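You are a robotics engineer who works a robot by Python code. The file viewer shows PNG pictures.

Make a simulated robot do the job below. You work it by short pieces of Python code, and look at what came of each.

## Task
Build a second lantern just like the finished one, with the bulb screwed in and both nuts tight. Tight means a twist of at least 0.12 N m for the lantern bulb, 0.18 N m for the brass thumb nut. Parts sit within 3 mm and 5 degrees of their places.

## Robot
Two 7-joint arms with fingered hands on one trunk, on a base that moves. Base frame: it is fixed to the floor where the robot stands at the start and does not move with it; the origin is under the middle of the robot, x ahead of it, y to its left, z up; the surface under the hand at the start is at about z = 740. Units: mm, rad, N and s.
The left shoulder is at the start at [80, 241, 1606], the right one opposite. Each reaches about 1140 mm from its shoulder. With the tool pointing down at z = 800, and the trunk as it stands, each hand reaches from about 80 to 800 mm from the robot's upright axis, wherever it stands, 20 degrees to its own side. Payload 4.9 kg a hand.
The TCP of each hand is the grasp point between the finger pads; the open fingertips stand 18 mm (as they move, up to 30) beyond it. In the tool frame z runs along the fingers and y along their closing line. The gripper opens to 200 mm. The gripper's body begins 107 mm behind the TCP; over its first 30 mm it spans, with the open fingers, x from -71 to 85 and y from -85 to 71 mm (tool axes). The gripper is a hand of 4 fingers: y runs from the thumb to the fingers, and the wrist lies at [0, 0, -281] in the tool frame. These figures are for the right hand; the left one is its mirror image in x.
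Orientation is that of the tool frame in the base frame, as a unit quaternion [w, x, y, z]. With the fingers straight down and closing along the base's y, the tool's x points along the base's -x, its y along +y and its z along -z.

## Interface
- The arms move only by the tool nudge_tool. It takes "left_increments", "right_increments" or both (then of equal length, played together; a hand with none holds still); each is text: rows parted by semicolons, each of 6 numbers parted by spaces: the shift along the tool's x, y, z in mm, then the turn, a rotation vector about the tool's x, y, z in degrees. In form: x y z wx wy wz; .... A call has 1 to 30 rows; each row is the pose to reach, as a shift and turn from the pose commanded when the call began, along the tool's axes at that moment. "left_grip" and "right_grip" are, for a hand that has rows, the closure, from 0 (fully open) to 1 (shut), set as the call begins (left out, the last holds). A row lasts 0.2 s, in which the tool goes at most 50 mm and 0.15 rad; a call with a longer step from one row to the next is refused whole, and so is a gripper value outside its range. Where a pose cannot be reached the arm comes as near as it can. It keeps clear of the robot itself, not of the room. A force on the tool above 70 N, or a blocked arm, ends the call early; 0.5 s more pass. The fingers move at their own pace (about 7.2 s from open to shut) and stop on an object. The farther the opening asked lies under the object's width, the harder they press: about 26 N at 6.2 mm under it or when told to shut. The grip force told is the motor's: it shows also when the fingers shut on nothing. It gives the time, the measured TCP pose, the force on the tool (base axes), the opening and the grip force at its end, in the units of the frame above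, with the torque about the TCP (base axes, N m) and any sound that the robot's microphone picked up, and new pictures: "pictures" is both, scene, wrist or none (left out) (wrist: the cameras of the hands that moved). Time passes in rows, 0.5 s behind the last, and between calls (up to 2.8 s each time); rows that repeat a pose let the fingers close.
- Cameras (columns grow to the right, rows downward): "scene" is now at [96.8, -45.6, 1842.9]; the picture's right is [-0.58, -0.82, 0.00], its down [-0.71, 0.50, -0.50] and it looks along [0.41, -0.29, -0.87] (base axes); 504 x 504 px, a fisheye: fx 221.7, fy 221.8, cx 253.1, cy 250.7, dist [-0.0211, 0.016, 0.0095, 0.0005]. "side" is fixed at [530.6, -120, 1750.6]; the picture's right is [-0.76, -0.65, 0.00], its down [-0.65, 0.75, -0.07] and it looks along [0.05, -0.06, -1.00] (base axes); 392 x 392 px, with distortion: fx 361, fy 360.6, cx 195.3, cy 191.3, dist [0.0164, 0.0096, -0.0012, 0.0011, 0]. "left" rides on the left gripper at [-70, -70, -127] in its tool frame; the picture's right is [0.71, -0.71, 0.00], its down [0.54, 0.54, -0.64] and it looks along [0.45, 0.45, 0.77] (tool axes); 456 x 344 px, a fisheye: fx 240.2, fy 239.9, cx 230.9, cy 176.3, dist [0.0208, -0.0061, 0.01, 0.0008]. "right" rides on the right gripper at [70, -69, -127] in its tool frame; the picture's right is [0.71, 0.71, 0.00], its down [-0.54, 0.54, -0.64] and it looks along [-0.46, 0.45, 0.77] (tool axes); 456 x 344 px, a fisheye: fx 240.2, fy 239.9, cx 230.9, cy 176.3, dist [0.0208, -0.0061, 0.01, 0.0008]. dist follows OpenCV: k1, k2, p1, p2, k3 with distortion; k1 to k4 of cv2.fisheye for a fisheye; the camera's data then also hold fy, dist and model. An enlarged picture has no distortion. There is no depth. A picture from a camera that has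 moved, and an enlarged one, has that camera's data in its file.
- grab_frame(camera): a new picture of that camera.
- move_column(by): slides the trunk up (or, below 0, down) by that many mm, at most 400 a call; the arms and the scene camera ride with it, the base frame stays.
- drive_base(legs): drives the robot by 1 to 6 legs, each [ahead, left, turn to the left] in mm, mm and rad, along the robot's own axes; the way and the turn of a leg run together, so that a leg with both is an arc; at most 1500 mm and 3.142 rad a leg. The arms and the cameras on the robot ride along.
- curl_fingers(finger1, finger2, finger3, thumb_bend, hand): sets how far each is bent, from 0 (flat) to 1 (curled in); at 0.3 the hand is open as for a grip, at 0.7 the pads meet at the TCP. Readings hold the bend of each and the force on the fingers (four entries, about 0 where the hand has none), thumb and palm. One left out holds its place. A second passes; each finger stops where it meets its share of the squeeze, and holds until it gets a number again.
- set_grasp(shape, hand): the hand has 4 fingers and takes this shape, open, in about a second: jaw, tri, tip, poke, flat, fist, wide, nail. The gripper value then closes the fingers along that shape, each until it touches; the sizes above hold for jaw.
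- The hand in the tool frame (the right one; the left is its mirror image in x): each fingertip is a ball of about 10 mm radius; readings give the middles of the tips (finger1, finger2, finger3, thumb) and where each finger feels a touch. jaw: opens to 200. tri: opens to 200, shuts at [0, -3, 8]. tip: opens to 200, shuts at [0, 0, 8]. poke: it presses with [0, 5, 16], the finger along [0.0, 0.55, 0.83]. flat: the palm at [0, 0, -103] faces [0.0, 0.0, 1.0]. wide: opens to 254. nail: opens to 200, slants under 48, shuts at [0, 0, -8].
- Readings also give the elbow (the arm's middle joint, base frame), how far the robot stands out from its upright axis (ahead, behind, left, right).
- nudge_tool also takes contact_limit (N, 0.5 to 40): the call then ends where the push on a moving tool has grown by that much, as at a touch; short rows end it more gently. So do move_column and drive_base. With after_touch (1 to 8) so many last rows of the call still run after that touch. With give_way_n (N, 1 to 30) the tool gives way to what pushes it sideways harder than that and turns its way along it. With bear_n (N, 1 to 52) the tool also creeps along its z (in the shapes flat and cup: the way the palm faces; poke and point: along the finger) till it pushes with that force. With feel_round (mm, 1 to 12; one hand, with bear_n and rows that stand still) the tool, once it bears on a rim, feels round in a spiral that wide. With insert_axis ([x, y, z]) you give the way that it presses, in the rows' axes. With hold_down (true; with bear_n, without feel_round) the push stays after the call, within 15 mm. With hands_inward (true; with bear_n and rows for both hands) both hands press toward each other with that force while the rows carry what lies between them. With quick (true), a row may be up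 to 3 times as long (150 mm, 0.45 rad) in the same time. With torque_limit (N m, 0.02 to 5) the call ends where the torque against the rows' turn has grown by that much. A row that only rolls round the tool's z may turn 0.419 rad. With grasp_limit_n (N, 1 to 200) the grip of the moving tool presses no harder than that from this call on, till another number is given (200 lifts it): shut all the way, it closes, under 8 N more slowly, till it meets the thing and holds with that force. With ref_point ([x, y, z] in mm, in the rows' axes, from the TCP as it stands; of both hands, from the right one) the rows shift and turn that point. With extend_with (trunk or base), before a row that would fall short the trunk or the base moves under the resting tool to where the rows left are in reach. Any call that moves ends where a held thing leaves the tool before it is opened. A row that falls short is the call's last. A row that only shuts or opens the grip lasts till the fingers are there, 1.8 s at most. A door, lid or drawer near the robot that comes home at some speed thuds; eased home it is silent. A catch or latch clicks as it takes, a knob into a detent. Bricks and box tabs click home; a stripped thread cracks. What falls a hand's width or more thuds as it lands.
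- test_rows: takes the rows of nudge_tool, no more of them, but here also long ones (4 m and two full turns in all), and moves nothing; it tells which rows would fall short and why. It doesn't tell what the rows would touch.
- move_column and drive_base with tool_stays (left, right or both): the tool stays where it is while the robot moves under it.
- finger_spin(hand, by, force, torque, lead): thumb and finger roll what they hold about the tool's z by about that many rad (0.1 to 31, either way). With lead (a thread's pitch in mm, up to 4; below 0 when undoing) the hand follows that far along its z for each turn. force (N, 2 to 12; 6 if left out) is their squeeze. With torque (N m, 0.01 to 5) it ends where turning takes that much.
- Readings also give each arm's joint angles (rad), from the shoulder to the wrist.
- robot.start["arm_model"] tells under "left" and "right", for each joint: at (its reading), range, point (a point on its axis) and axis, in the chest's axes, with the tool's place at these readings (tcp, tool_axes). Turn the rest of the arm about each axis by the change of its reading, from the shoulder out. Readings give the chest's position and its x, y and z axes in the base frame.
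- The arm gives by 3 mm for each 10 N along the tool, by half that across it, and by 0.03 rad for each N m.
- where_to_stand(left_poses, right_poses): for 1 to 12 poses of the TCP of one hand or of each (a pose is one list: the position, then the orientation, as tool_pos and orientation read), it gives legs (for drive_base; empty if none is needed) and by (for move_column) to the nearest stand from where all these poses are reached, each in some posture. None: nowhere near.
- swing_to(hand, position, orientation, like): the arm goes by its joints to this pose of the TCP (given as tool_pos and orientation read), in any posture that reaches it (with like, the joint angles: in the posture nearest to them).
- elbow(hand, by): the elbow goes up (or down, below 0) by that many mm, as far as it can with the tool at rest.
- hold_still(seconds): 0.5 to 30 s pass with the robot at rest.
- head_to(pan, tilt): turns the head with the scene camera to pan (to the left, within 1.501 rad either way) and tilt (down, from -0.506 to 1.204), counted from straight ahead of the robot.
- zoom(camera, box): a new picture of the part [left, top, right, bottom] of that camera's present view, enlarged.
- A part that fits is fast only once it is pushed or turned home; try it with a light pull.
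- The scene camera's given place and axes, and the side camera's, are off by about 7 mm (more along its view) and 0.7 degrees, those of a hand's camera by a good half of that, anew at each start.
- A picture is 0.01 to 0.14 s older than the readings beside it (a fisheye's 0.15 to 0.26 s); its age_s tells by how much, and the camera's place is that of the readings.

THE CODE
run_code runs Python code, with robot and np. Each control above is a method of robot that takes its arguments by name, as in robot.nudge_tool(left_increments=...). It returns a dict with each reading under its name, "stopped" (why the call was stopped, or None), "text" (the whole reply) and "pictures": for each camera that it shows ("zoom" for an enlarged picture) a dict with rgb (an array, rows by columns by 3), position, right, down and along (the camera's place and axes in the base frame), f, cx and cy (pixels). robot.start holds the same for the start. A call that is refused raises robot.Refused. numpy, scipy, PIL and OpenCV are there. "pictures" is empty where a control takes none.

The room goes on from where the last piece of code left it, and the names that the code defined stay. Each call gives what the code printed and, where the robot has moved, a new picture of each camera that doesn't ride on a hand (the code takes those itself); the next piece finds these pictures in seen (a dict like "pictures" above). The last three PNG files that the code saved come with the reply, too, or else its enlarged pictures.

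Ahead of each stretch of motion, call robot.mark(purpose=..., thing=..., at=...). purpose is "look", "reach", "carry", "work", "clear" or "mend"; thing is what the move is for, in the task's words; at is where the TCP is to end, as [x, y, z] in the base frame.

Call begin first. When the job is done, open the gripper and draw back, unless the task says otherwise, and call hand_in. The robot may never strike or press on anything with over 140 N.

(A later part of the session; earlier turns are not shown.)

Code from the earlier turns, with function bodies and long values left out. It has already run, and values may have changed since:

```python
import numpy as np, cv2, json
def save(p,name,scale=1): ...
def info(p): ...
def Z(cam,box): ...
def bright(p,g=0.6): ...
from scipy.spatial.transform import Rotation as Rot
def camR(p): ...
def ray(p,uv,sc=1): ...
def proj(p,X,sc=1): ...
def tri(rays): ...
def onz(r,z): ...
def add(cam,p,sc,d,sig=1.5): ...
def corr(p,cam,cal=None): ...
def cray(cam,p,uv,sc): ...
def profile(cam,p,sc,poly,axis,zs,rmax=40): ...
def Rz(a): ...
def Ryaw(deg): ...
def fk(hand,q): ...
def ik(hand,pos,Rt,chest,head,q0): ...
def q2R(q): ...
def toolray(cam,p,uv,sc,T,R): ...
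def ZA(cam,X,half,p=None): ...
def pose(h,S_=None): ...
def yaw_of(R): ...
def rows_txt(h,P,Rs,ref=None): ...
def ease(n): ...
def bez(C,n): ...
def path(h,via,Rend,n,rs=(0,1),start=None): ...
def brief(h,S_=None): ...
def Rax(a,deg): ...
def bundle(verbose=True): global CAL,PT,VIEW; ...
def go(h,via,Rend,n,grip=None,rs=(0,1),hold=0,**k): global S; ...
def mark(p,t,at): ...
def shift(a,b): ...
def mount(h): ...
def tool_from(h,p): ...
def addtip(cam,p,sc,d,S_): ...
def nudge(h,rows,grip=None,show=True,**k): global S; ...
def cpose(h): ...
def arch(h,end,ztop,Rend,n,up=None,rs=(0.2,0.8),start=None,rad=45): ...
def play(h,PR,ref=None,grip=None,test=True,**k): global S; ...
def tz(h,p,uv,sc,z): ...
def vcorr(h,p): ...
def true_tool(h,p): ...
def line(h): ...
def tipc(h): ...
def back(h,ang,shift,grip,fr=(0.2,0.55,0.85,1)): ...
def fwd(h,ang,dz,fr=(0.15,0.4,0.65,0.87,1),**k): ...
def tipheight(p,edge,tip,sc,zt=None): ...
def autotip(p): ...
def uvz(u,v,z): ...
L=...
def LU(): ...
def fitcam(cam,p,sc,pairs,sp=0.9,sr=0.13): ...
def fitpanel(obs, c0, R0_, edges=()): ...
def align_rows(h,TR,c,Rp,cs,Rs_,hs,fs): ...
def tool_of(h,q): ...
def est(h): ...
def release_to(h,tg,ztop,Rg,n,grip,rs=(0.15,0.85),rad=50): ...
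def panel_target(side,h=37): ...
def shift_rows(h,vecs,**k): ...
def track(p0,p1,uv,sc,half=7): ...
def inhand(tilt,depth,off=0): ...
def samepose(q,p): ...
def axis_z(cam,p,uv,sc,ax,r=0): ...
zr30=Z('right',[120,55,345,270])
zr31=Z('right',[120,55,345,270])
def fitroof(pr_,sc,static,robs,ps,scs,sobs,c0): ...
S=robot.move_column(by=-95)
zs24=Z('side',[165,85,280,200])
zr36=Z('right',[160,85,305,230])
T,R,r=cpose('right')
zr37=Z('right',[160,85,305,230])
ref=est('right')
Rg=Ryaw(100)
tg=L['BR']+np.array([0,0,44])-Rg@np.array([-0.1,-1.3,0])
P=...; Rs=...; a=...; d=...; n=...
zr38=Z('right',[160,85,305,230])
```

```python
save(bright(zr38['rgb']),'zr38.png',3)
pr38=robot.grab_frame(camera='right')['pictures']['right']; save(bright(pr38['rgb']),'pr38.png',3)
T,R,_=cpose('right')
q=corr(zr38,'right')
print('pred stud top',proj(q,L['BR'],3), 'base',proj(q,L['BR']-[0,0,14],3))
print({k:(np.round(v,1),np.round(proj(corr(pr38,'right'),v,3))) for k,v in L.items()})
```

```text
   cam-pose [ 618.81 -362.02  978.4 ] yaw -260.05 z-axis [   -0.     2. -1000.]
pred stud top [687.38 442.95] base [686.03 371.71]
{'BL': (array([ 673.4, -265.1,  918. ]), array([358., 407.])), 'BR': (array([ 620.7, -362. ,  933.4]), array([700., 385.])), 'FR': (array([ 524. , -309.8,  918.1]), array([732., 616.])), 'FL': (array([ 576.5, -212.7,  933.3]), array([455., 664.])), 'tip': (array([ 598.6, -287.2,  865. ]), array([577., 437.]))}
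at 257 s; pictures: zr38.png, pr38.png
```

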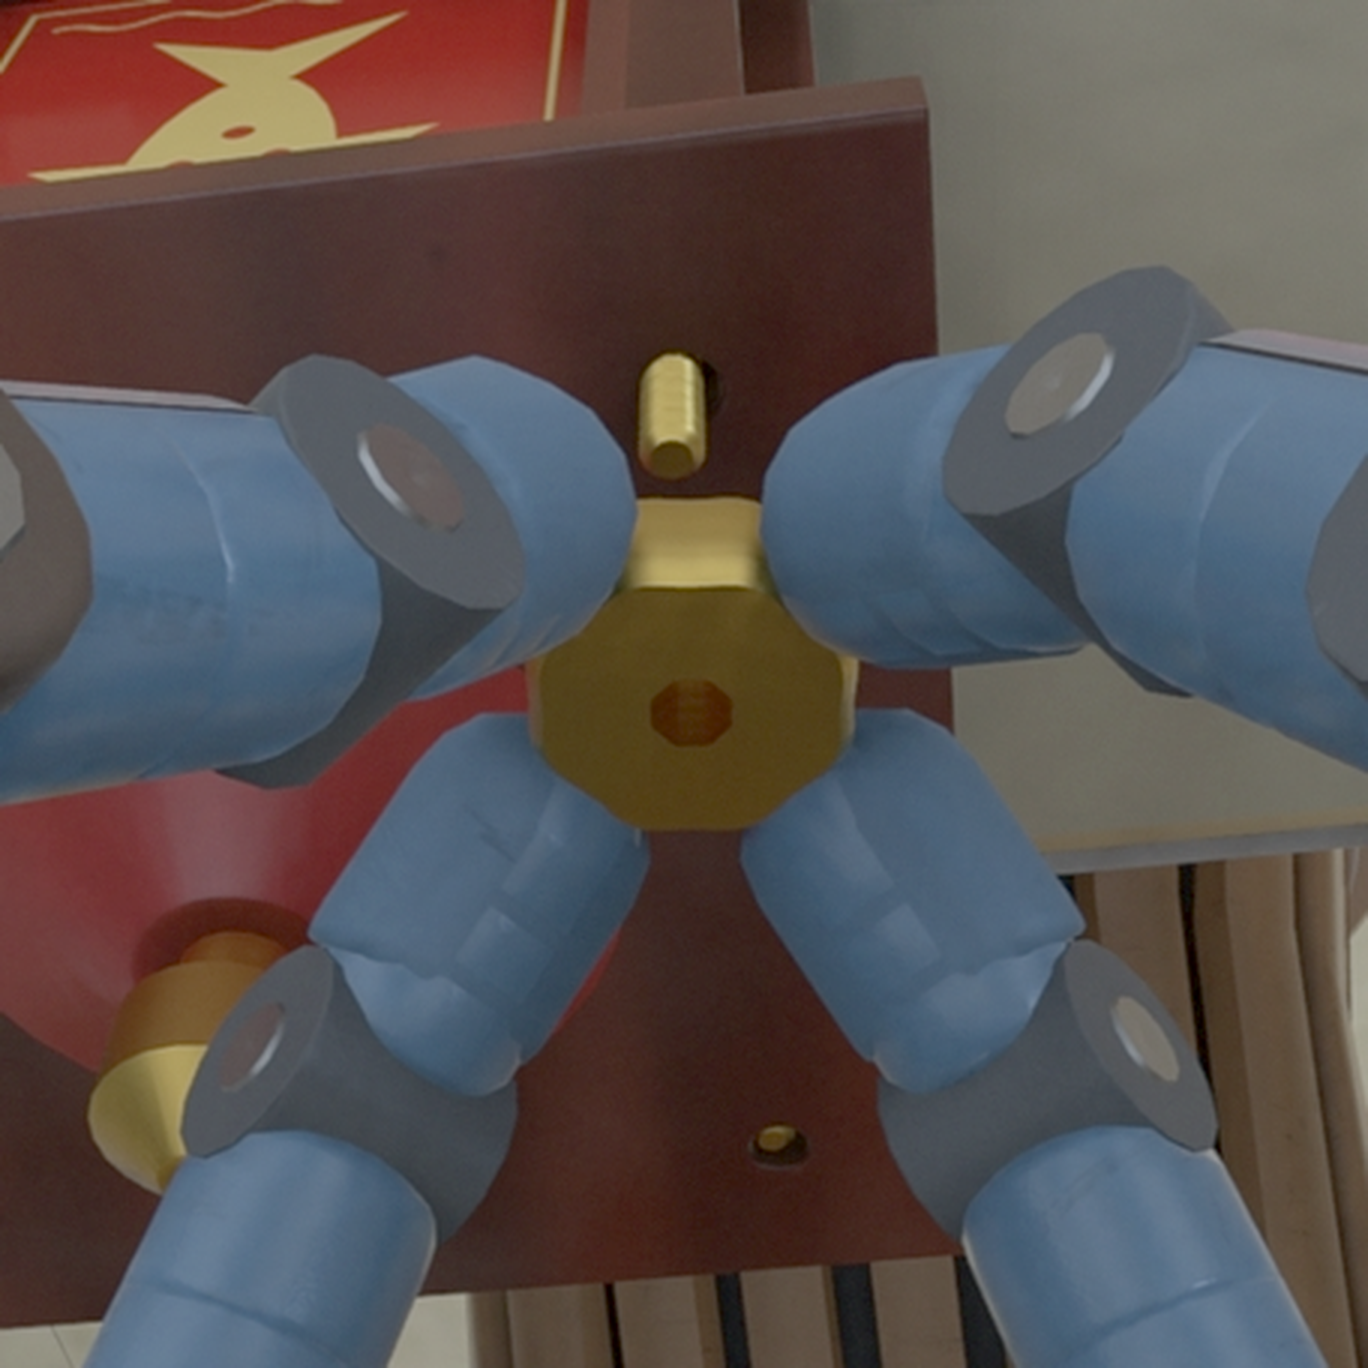

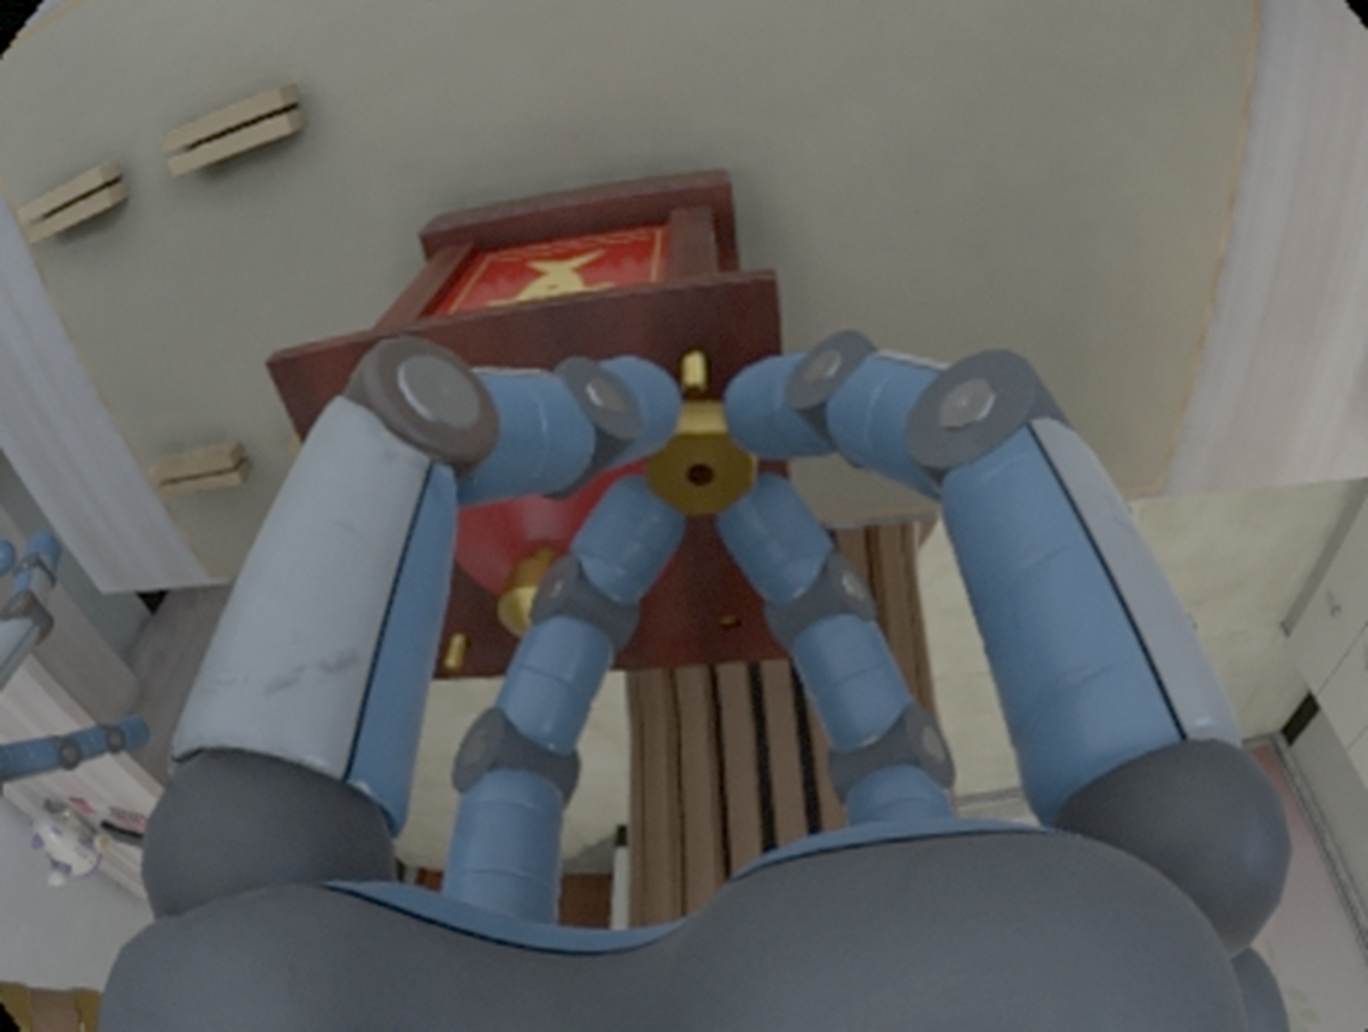

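```python
zr39=Z('right',[70,70,290,240]); save(bright(zr39['rgb']),'zr39.png',3)
RC=[onz(cray('side',zs24,uv,3),919.4) for uv in [(773,157),(1025,806),(360,1054),(116,397)]]
BRs=onz(cray('side',zs24,(711,277),3),933.4); FLs=onz(cray('side',zs24,(424,903),3),933.4)
print(RC,BRs,FLs)
q=corr(zr39,'right')
for X in RC+[BRs,FLs,L['FR']]: print(np.round(X,1),np.round(proj(q,X,3)))
for z in (43,44,45,46,47): print(z,tz('right',zr38,(673,458),3,z))
for z in (3,4,5,6): print(z,tz('right',zr38,(692,712),3,z))
```

```text
[array([ 629.57, -396.16,  919.4 ]), array([ 489.24, -320.12,  919.4 ]), array([ 565.17, -178.96,  919.4 ]), array([ 705.62, -255.31,  919.4 ])] [ 620.39 -361.44  933.4 ] [ 575.96 -212.53  933.4 ]
[ 629.6 -396.2  919.4] [1201.  378.]
[ 489.2 -320.1  919.4] [1223. 1049.]
[ 565.2 -179.   919.4] [ 569. 1101.]
[ 705.6 -255.3  919.4] [210. 497.]
[ 620.4 -361.4  933.4] [1049.  585.]
[ 576.  -212.5  933.4] [ 615. 1074.]
[ 524.  -309.8  918.1] [1105.  981.]
43 [-0.91 -2.52 43.  ]
44 [-1.31 -2.12 44.  ]
45 [-1.7  -1.72 45.  ]
46 [-2.1  -1.31 46.  ]
47 [-2.49 -0.91 47.  ]
3 [ 0.3  -1.97  3.  ]
4 [-0.21 -1.44  4.  ]
5 [-0.71 -0.92  5.  ]
6 [-1.22 -0.39  6.  ]
at 257 s; pictures: zr39.png
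```

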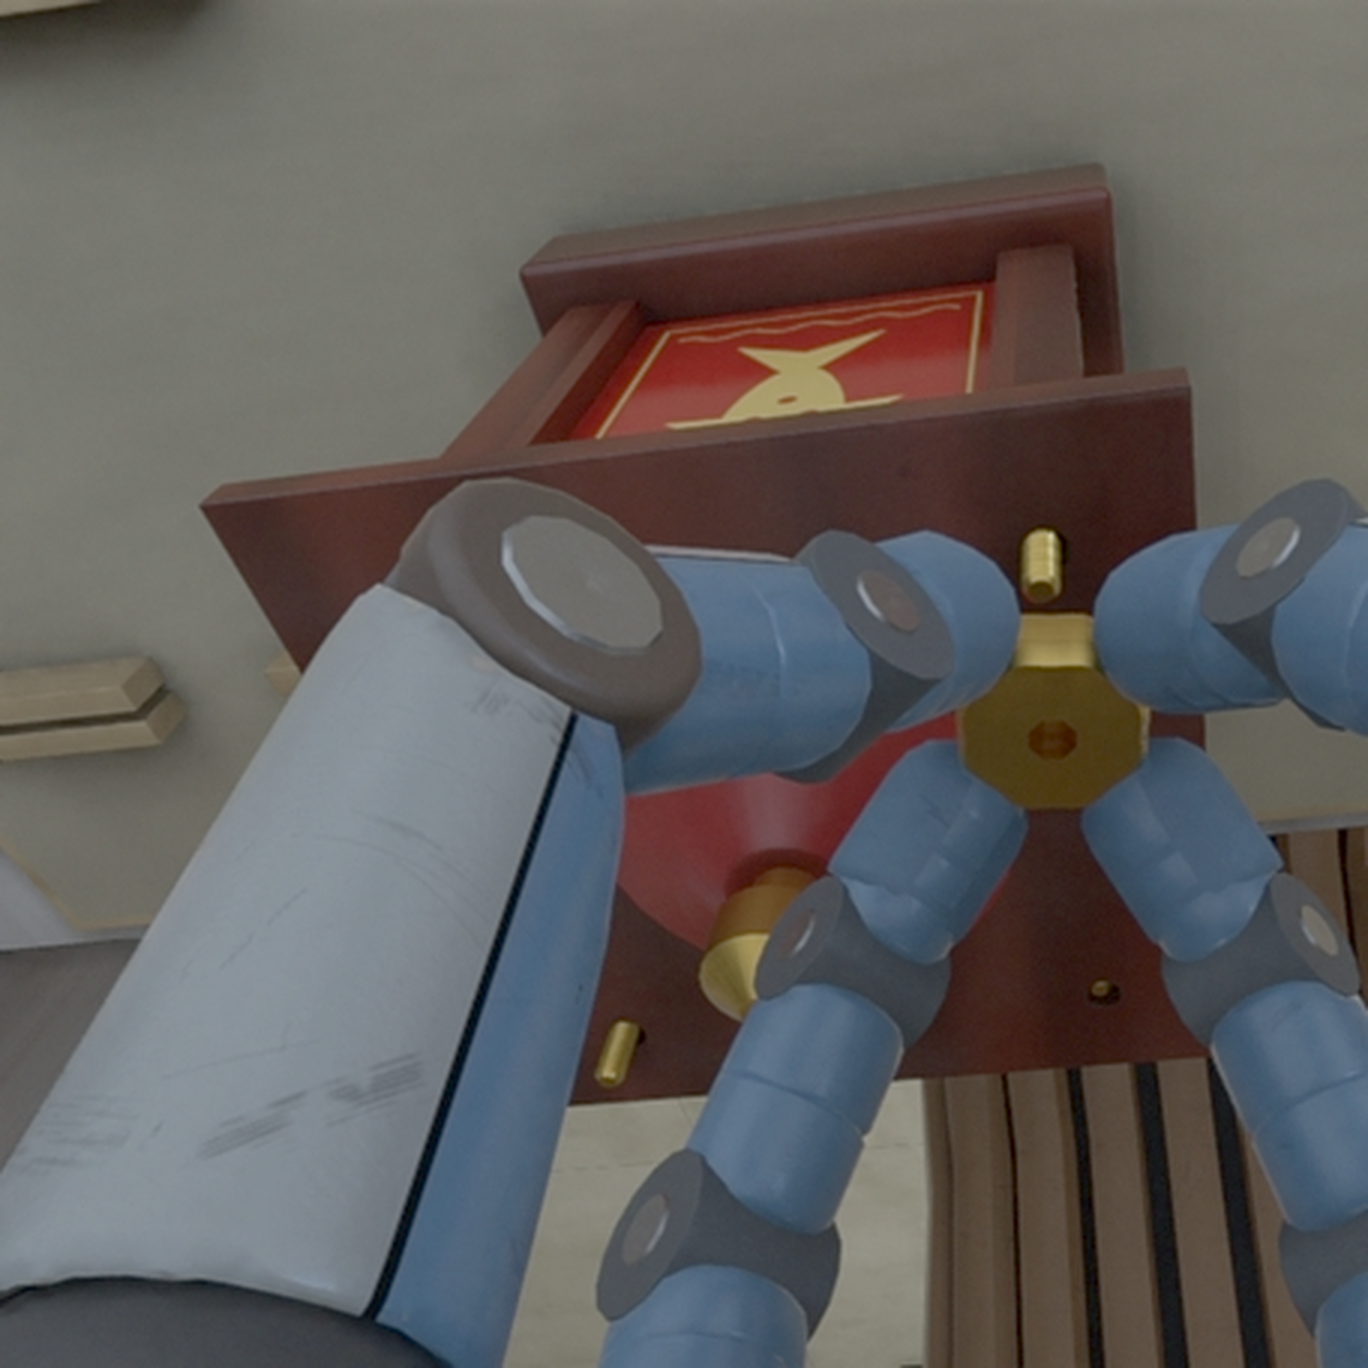

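```python
FRs=L['FR']+np.array([-.4,.4,0])
q39=fitcam('right',zr39,3,[(RC[0],(1192,389)),(RC[3],(202,505)),(BRs,(1041,590)),(FLs,(609,1081)),(FRs,(1101,988))])
T,R=tool_of('right',q39); print(T,yaw_of(R),R[:,2]*1000); st=R.T@(BRs-T); print('stud in tool',st, tz('right',zr38,(673,458),3,st[2]))
# nut top outline
for z in (3,4,5,6):
    a,b,c,d=[tz('right',zr38,uv,3,z) for uv in [(541,705),(843,705),(692,588),(692,829)]]
    print(z,np.linalg.norm(a-b),np.linalg.norm(c-d),(a+b+c+d)/4)
print(tipc('right'))
zr40=Z('right',[200,115,265,180]); save(bright(zr40['rgb']),'zr40.png',3)
```

```text
right view corr [ 0.95 -0.82  0.01  0.09  0.05  0.08] res [0.47 0.08 0.41 0.1  0.28]
[ 618.85 -363.39  977.71] -260.08071384153175 [    0.39    -0.47 -1000.  ]
stud in tool [-1.68 -1.84 44.31] [-1.43 -1.99 44.31]
3 23.234167537730684 22.964082159809855 [ 0.47 -2.14  3.  ]
4 23.41170791715219 23.139558722639062 [-0.04 -1.61  4.  ]
5 23.58924829657367 23.315035285468277 [-0.54 -1.08  5.  ]
6 23.766788675995162 23.49051184829749 [-1.05 -0.56  6.  ]
[-0.15 -1.25]
at 257 s; pictures: zr40.png
```

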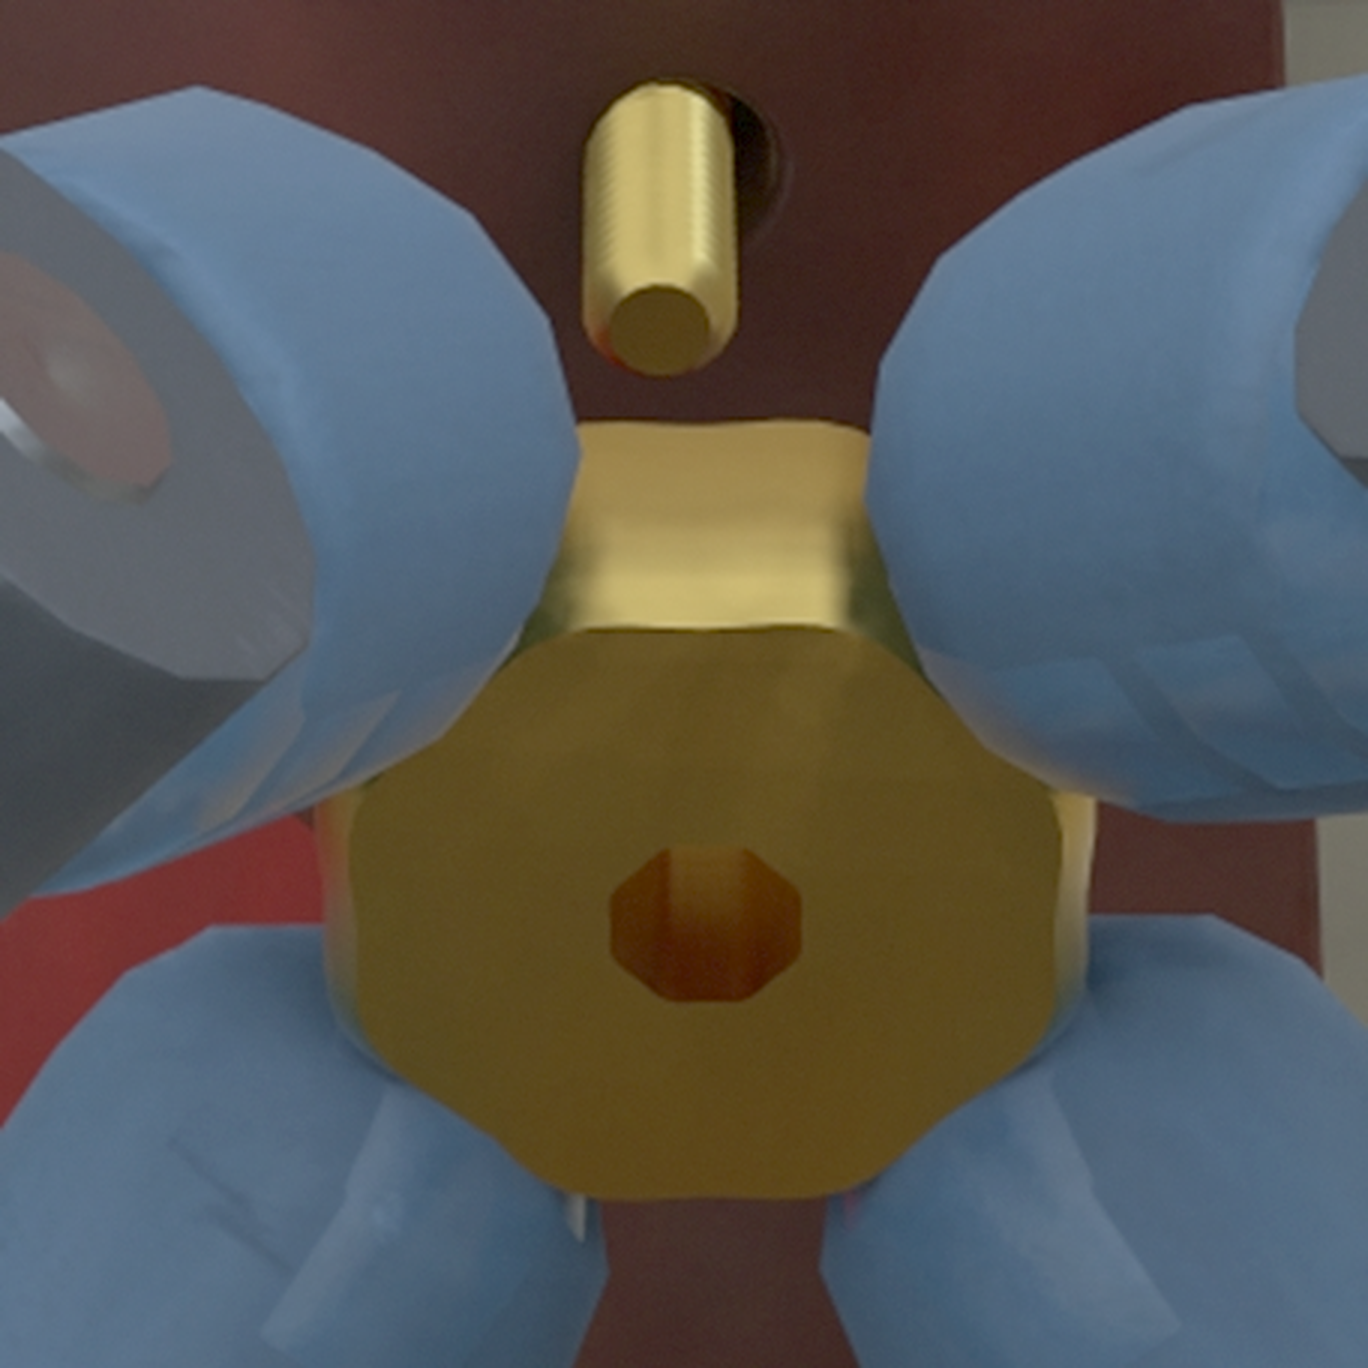

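```python
d=np.array([-1.25,-0.6])
mark('carry','brass thumb nut',T+R@np.array([*d,28]))
rows=[[*(d*f),z,0,0,0] for f,z in [(0.3,4),(0.7,9),(1,14),(1,18.5),(1,22),(1,24),(1,25.5),(1,27),(1,28.5),(1,30),(1,31.5),(1,33),(1,34.5),(1,36)]]
nudge('right',rows,contact_limit=3)
cpose('right')
zr41=Z('right',[160,85,305,230]); save(bright(zr41['rgb']),'zr41.png',3)
```

```text
t 259.2 stopped: stopped in row 8 (right hand): the force on the tool changed by as much as was asked; the commanded pose now lies on the row's line, as far along as the tool got | pos [ 619.2 -363.2  954.7] yaw -260.2 z-axis [    1.     2. -1000.] | F [-0.5, 0.9, 0.9] M [-0.01, 0.01, 0.0] | w 23.4 ff 7.8 [7.5, 6.0, 6.4, 0.0, 8.0, 0.1]
   tips [[19.7, -1.6, 7.7], [0.3, 18.8, 7.5], [-20.6, 0.3, 7.5], [0.2, -21.3, 8.2]] q [0.543, 0.932, -1.679, 1.806, 0.923, -1.623, -2.477] chest z 1510.4
   extra {'right_touch': [[13.0, -1.9, 8.0], [1.1, 12.2, 8.4], [-13.1, -1.0, 8.2], [-1.0, -14.7, 8.2]], "right joints allow a turn about the tool's z of": [6.109, -0.698], 'stopped in row 8 (right hand)': "the force on the tool changed by as much as was asked; the commanded pose now lies on the row's line, as far along as the tool got"}
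   cam-pose [ 617.74 -362.68  955.2 ] yaw -260.16 z-axis [    2.     2. -1000.]
at 259 s; pictures: scene, side, zr41.png
```

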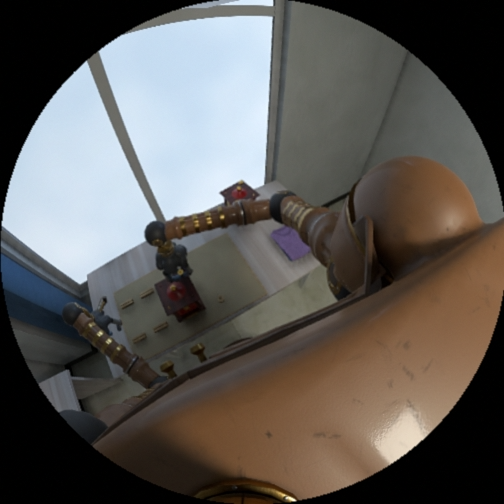

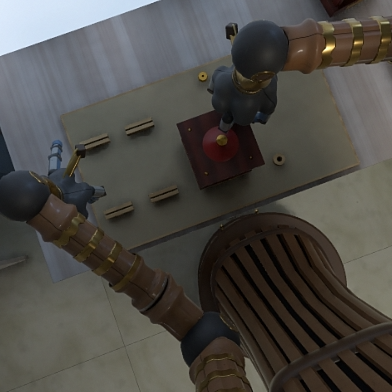

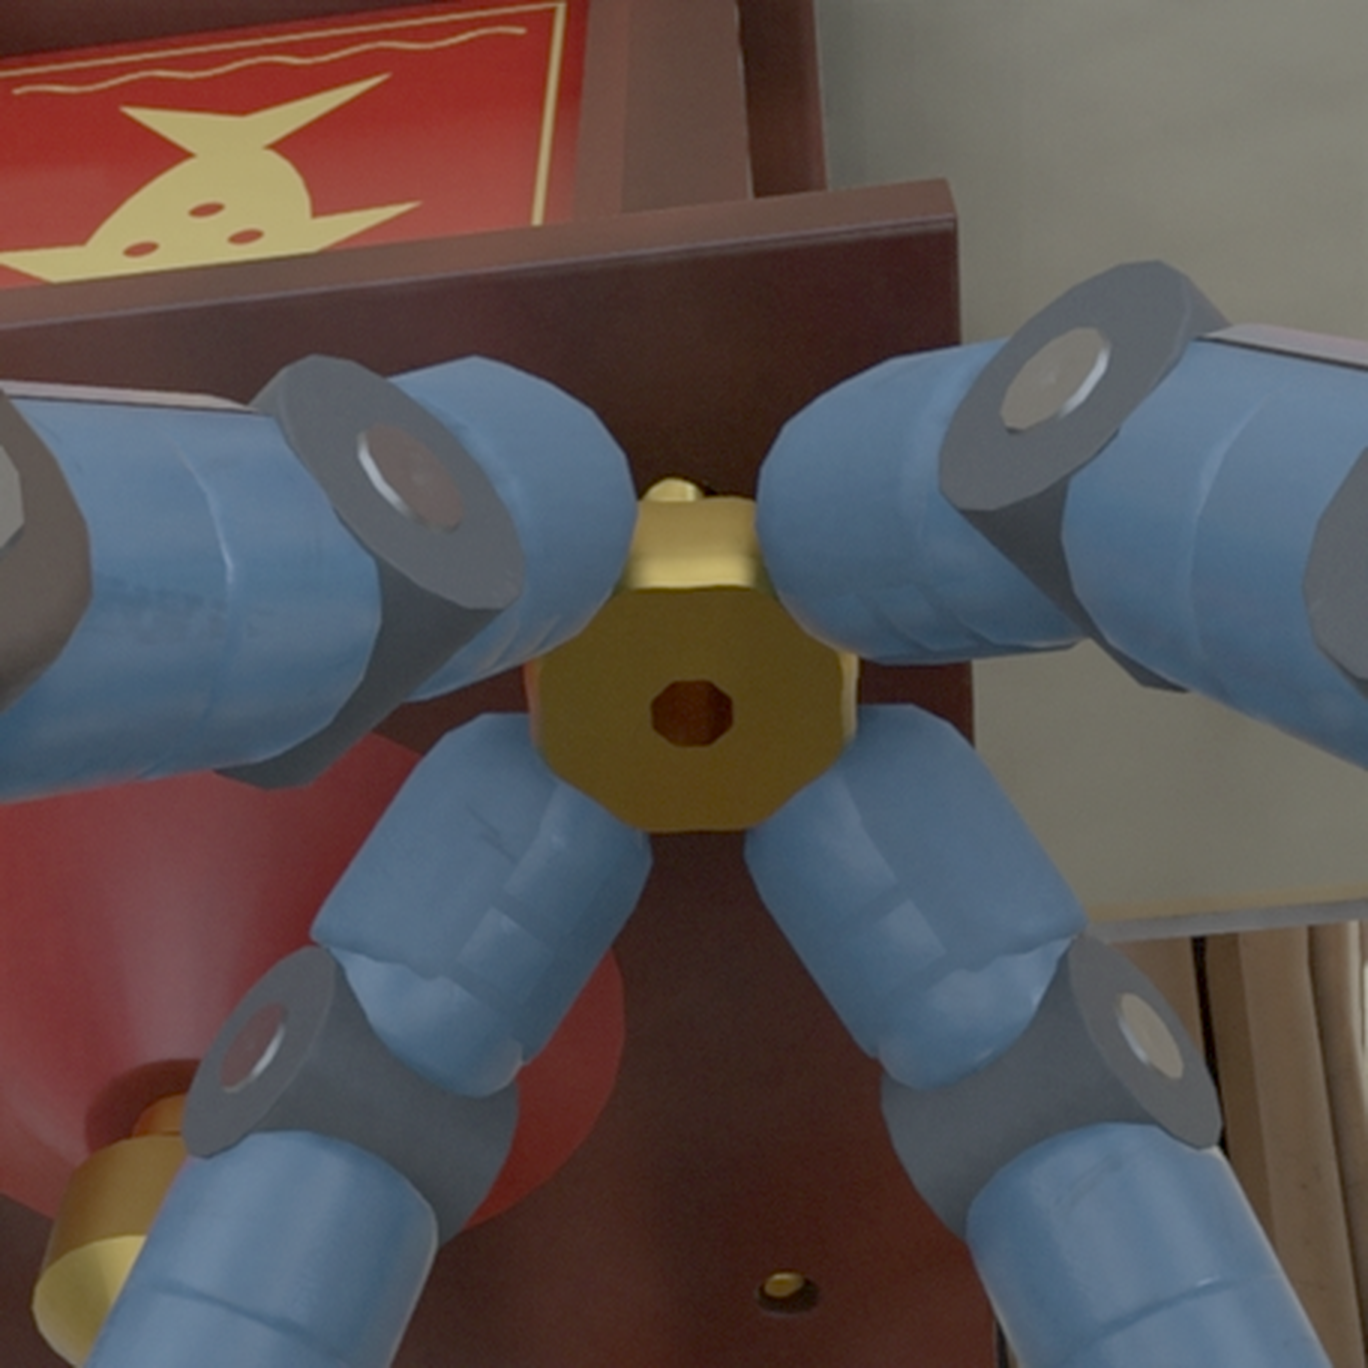

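```python
zr42=Z('right',[70,70,290,260]); save(bright(zr42['rgb']),'zr42.png',3)
zr43=Z('right',[200,115,265,180]); save(bright(zr43['rgb']),'zr43.png',3)
q=corr(zr42,'right')
for X in RC+[BRs,FLs,FRs]: print(np.round(X,1),np.round(proj(q,X,3)))
```

```text
[ 629.6 -396.2  919.4] [1210.  371.]
[ 489.2 -320.1  919.4] [1231. 1064.]
[ 565.2 -179.   919.4] [ 536. 1116.]
[ 705.6 -255.3  919.4] [123. 498.]
[ 620.4 -361.4  933.4] [1043.  596.]
[ 576.  -212.5  933.4] [ 581. 1096.]
[ 523.6 -309.4  918.1] [1105.  997.]
at 259 s; pictures: zr42.png, zr43.png
```

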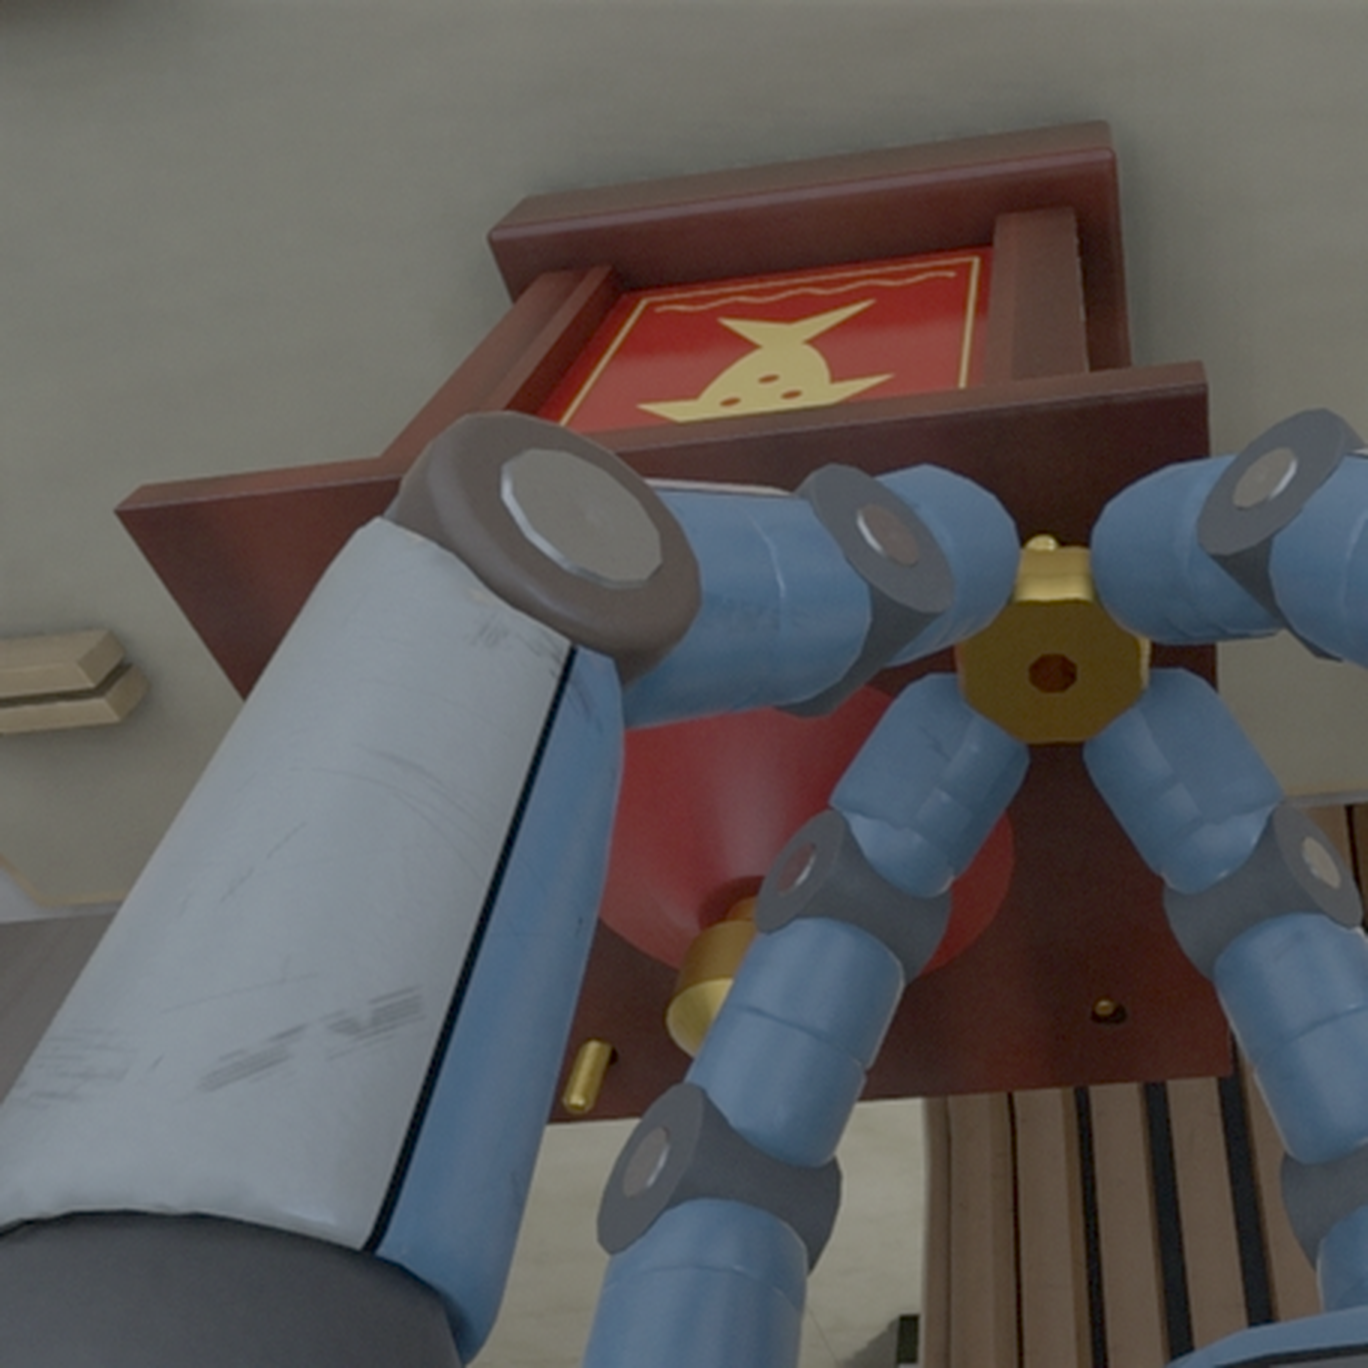

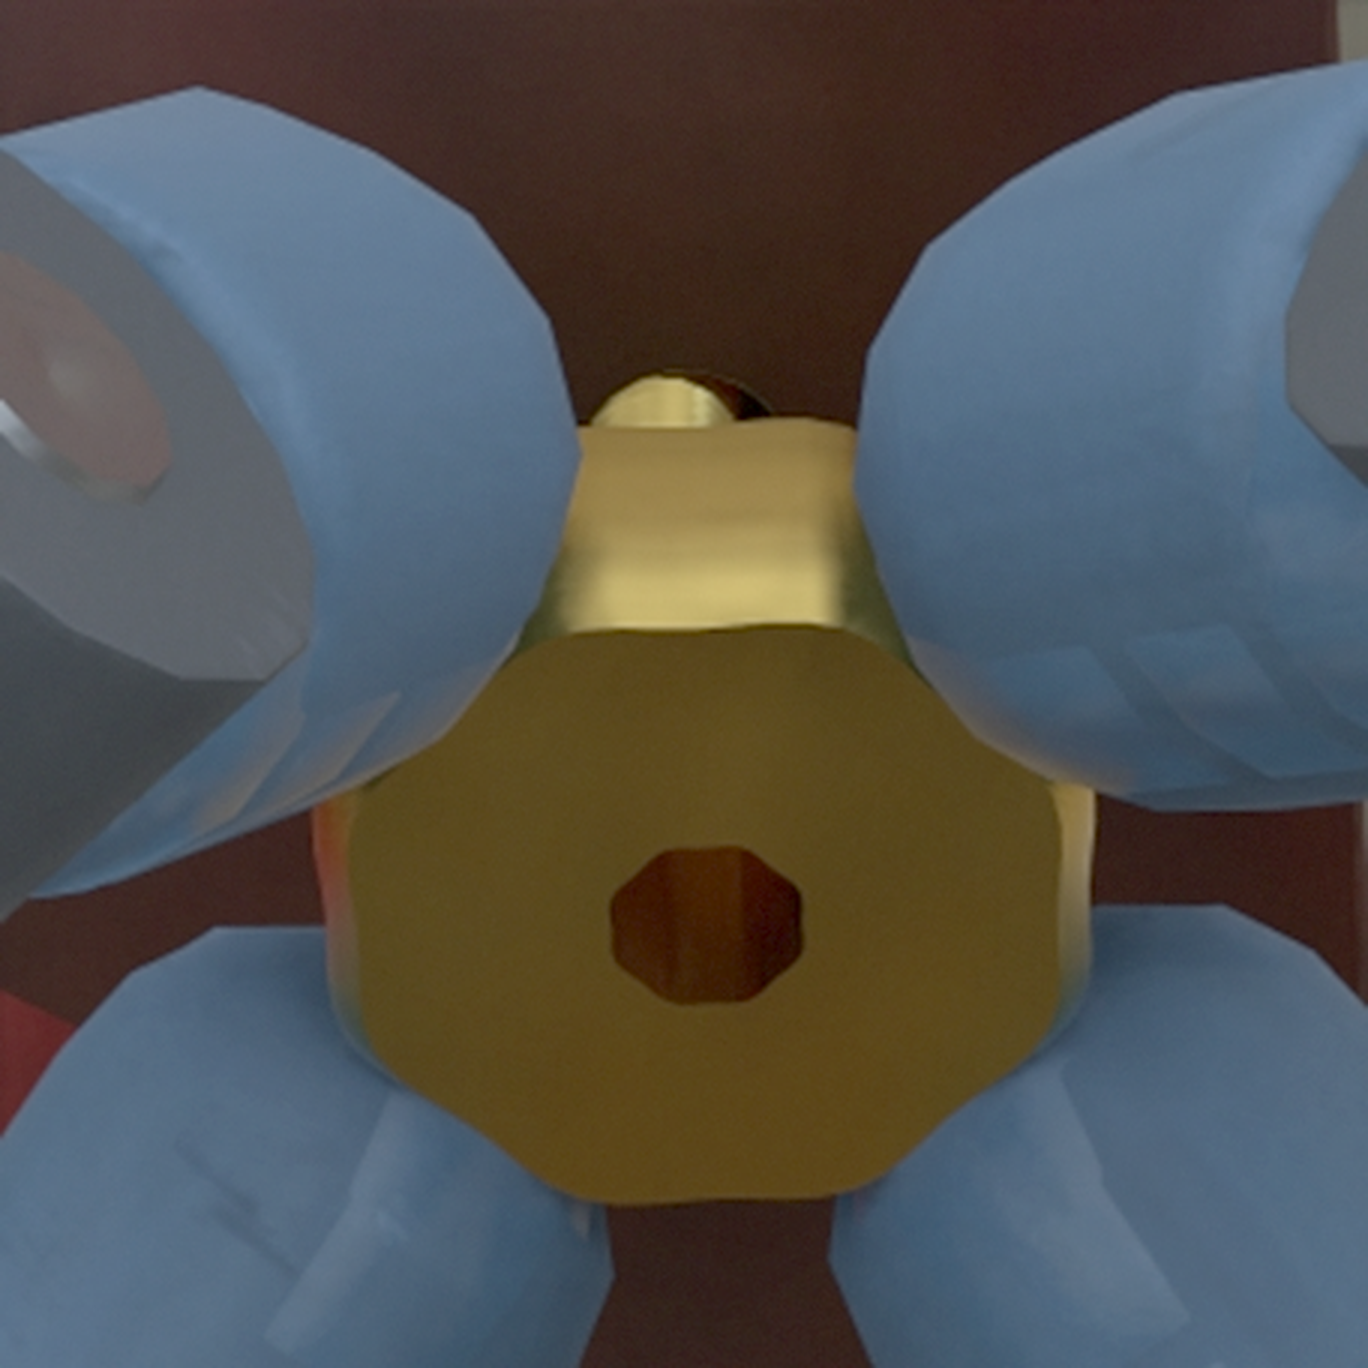

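```python
q42=fitcam('right',zr42,3,[(RC[0],(1207,385)),(RC[3],(117,512)),(RC[1],(1230,1076)),(FLs,(577,1106)),(FRs,(1104,1007))])
T,R=tool_of('right',q42); print(T,yaw_of(R),R[:,2]*1000); st=R.T@(BRs-T); print('stud in tool',st)
# the stud's foot, near edge, in both pictures
print(tz('right',zr40,(662,83),3,44.3+14), tz('right',zr43,(666,376),3,st[2]+14))
print('nut near face bottom/top',tz('right',zr43,(694,428),3,19.5),tz('right',zr43,(700,590),3,5.5))
```

```text
right view corr [ 0.45 -1.71  0.47  0.11 -0.   -0.01] res [0.08 0.19 0.25 0.27 0.2 ]
[ 618.48 -363.76  953.56] -260.14661900716254 [   3.31    1.51 -999.99]
stud in tool [-1.94 -2.21 20.17]
[ 1.03 -4.32 58.3 ] [ 1.21 -4.48 34.17]
nut near face bottom/top [ 6.37 -8.41 19.5 ] [  8.07 -10.06   5.5 ]
at 259 s; pictures: none, as the robot has not moved
```

```python
d=np.array([-1.2,-0.8])
mark('carry','brass thumb nut',T+R@np.array([*d,2]))
nudge('right',[[*(d*f),0,0,0,0] for f in (0.4,0.8,1,1,1,1)],bear_n=3)
cpose('right')
zr44=Z('right',[70,70,290,260]); 
zr45=Z('right',[200,115,265,180]); save(bright(zr45['rgb']),'zr45.png',3)
prs42=[(RC[0],(1207,385)),(RC[3],(117,512)),(RC[1],(1230,1076)),(FLs,(577,1106)),(FRs,(1104,1007))]
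def refit(p0,prs,p1,stud):
    n=[(X,track(p0,p1,uv,3)) for X,uv in prs]; print([x[1] for x in n])
    n=[(X,t[0]) for X,t in n if t[1]>0.8]
    q=fitcam('right',p1,3,n); T,R=tool_of('right',q); print(T,yaw_of(R),R[:,2]*1000,'stud in tool',R.T@(stud-T)); return T,R,n
T,R,_=refit(zr42,prs42,zr44,BRs)
```

```text
t 260.8 stopped: None | pos [ 618.5 -362.   951.8] yaw -260.3 z-axis [    1.     2. -1000.] | F [1.1, -0.1, 0.8] M [0.0, -0.03, -0.02] | w 23.5 ff 8.3 [8.0, 5.8, 7.1, 0.1, 8.1, 0.0]
   tips [[19.7, 0.3, 8.1], [-0.4, 19.8, 7.1], [-20.6, 0.3, 7.5], [0.3, -21.7, 8.2]] q [0.539, 0.929, -1.682, 1.799, 0.918, -1.618, -2.477] chest z 1510.5
   extra {'left_mean force': [0.28, -0.07, -0.03], 'right_mean force': [0.56, -0.41, -0.31], 'right_touch': [[13.3, -1.9, 7.7], [0.3, 12.5, 7.3], [-12.8, 0.1, 7.9], [0.0, -14.0, 8.1]], "right joints allow a turn about the tool's z of": [6.109, -0.698]}
   cam-pose [ 618.89 -362.48  950.06] yaw -260.13 z-axis [    1.     0. -1000.]
[((1219, 393), 1.0), ((114, 521), 1.0), ((1234, 1088), 0.96), ((579, 1118), 0.99), ((1113, 1018), 0.93)]
right view corr [ 0.07  0.04 -0.58  0.02 -0.05 -0.11] res [0.15 0.11 0.71 0.25 0.73]
[ 619.26 -362.65  950.48] -260.0733263368086 [    2.14     1.65 -1000.  ] stud in tool [-0.98 -1.28 17.09]
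at 261 s; pictures: scene, side, zr45.png
```

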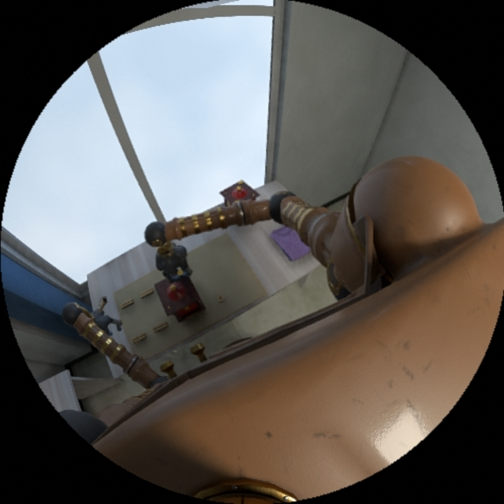

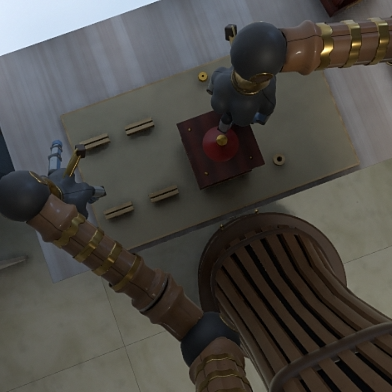

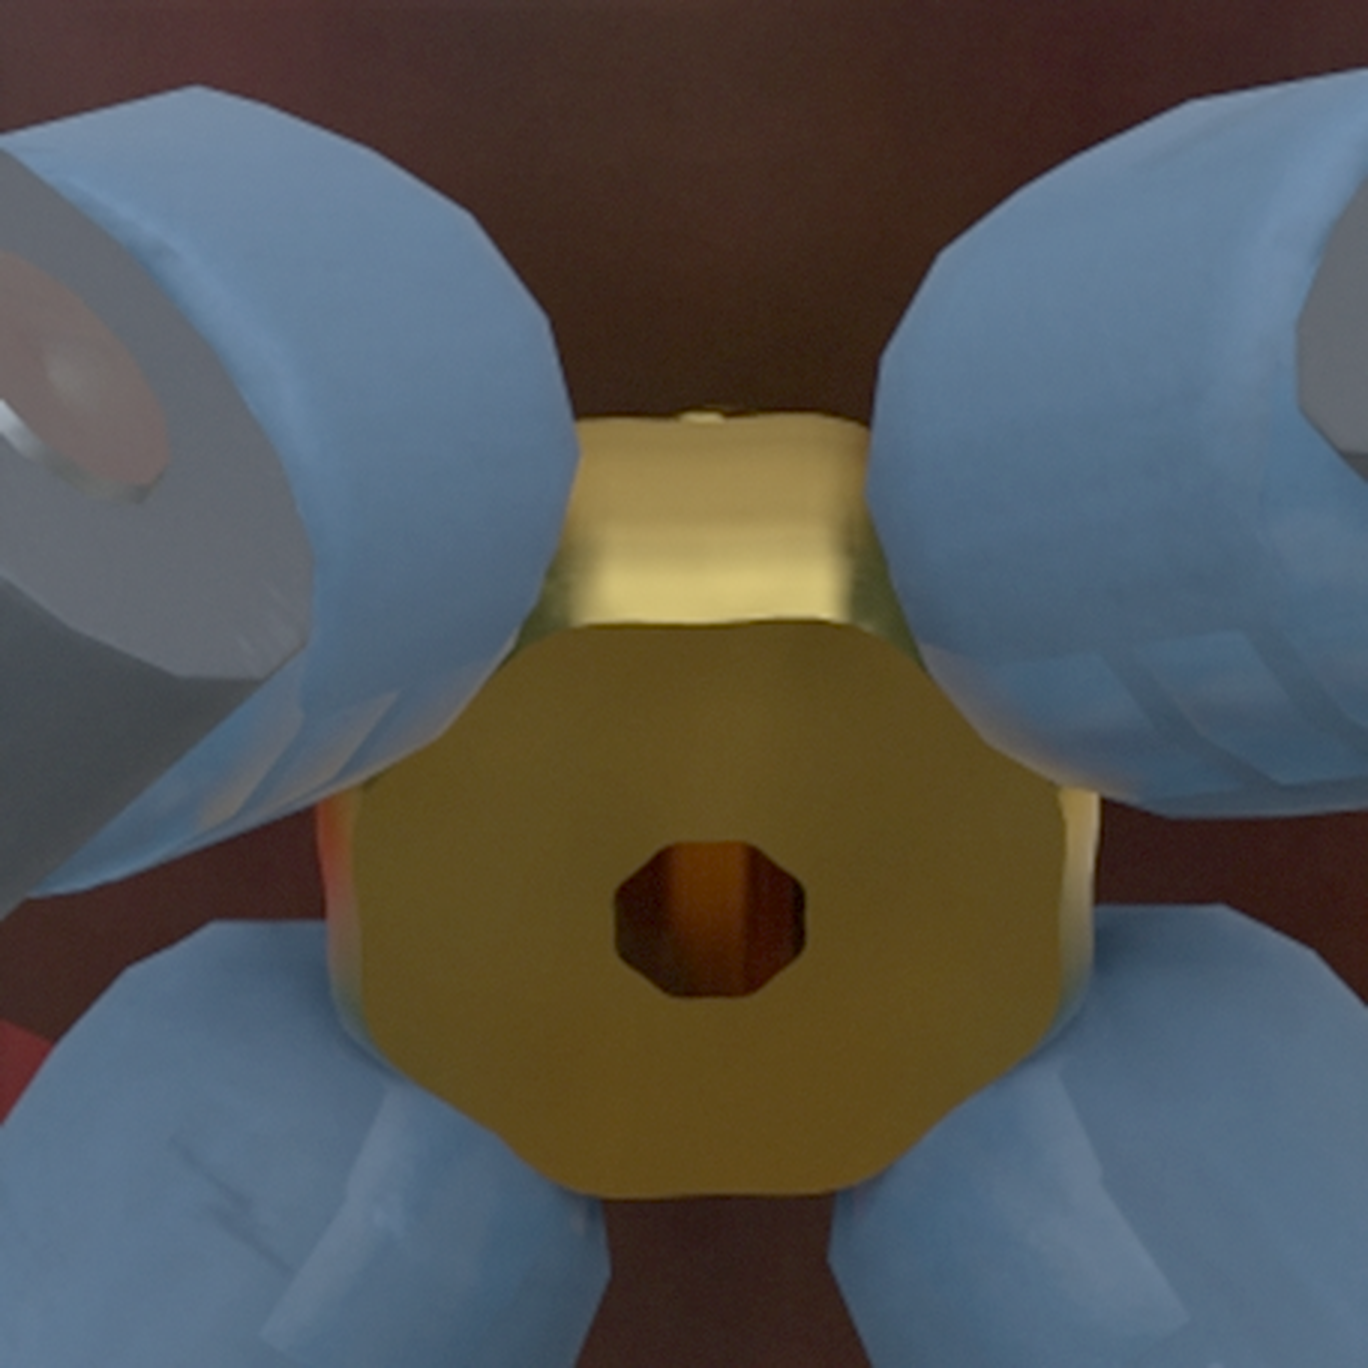

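```python
mark('carry','brass thumb nut',T+R@np.array([0,0,6]))
nudge('right',[[0,0,z,0,0,0] for z in np.arange(1,11.1,1.25)],contact_limit=3)
cpose('right')
zr46=Z('right',[70,70,290,260]); save(bright(zr46['rgb']),'zr46.png',3)
zr47=Z('right',[200,115,265,180]); save(bright(zr47['rgb']),'zr47.png',3)
T,R,_=refit(zr42,prs42,zr46,BRs)
```

```text
t 262.8 stopped: stopped in row 8 (right hand): the force on the tool changed by as much as was asked; the commanded pose now lies on the row's line, as far along as the tool got | pos [ 618.8 -362.2  944.9] yaw -260.2 z-axis [    1.     2. -1000.] | F [0.9, -2.1, 0.5] M [-0.02, -0.02, -0.02] | w 23.6 ff 7.9 [8.6, 5.6, 7.1, 0.0, 8.5, 0.0]
   tips [[19.7, 0.3, 8.1], [-0.4, 19.8, 7.1], [-20.6, 0.3, 7.5], [0.3, -21.7, 8.2]] q [0.541, 0.923, -1.689, 1.791, 0.909, -1.607, -2.482] chest z 1511.4
   extra {'right_touch': [[12.9, -1.4, 8.1], [1.2, 11.8, 7.3], [-13.3, -0.8, 8.6], [0.0, -14.4, 8.3]], "right joints allow a turn about the tool's z of": [6.283, -0.698], 'stopped in row 8 (right hand)': "the force on the tool changed by as much as was asked; the commanded pose now lies on the row's line, as far along as the tool got"}
   cam-pose [ 619.09 -361.58  943.75] yaw -260.13 z-axis [    2.     1. -1000.]
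[((1225, 420), 0.99), ((85, 548), 1.0), ((1237, 1112), 0.92), ((569, 1142), 0.43), ((1114, 1043), 0.28)]
right view corr [ 0.51 -1.04 -0.99 -0.04  0.16 -0.03] res [0.25 0.12 0.28]
[ 619.65 -363.14  943.89] -260.00256303920946 [   -0.08     0.11 -1000.  ] stud in tool [-1.55 -1.03 10.49]
at 263 s; pictures: scene, side, zr46.png, zr47.png
```

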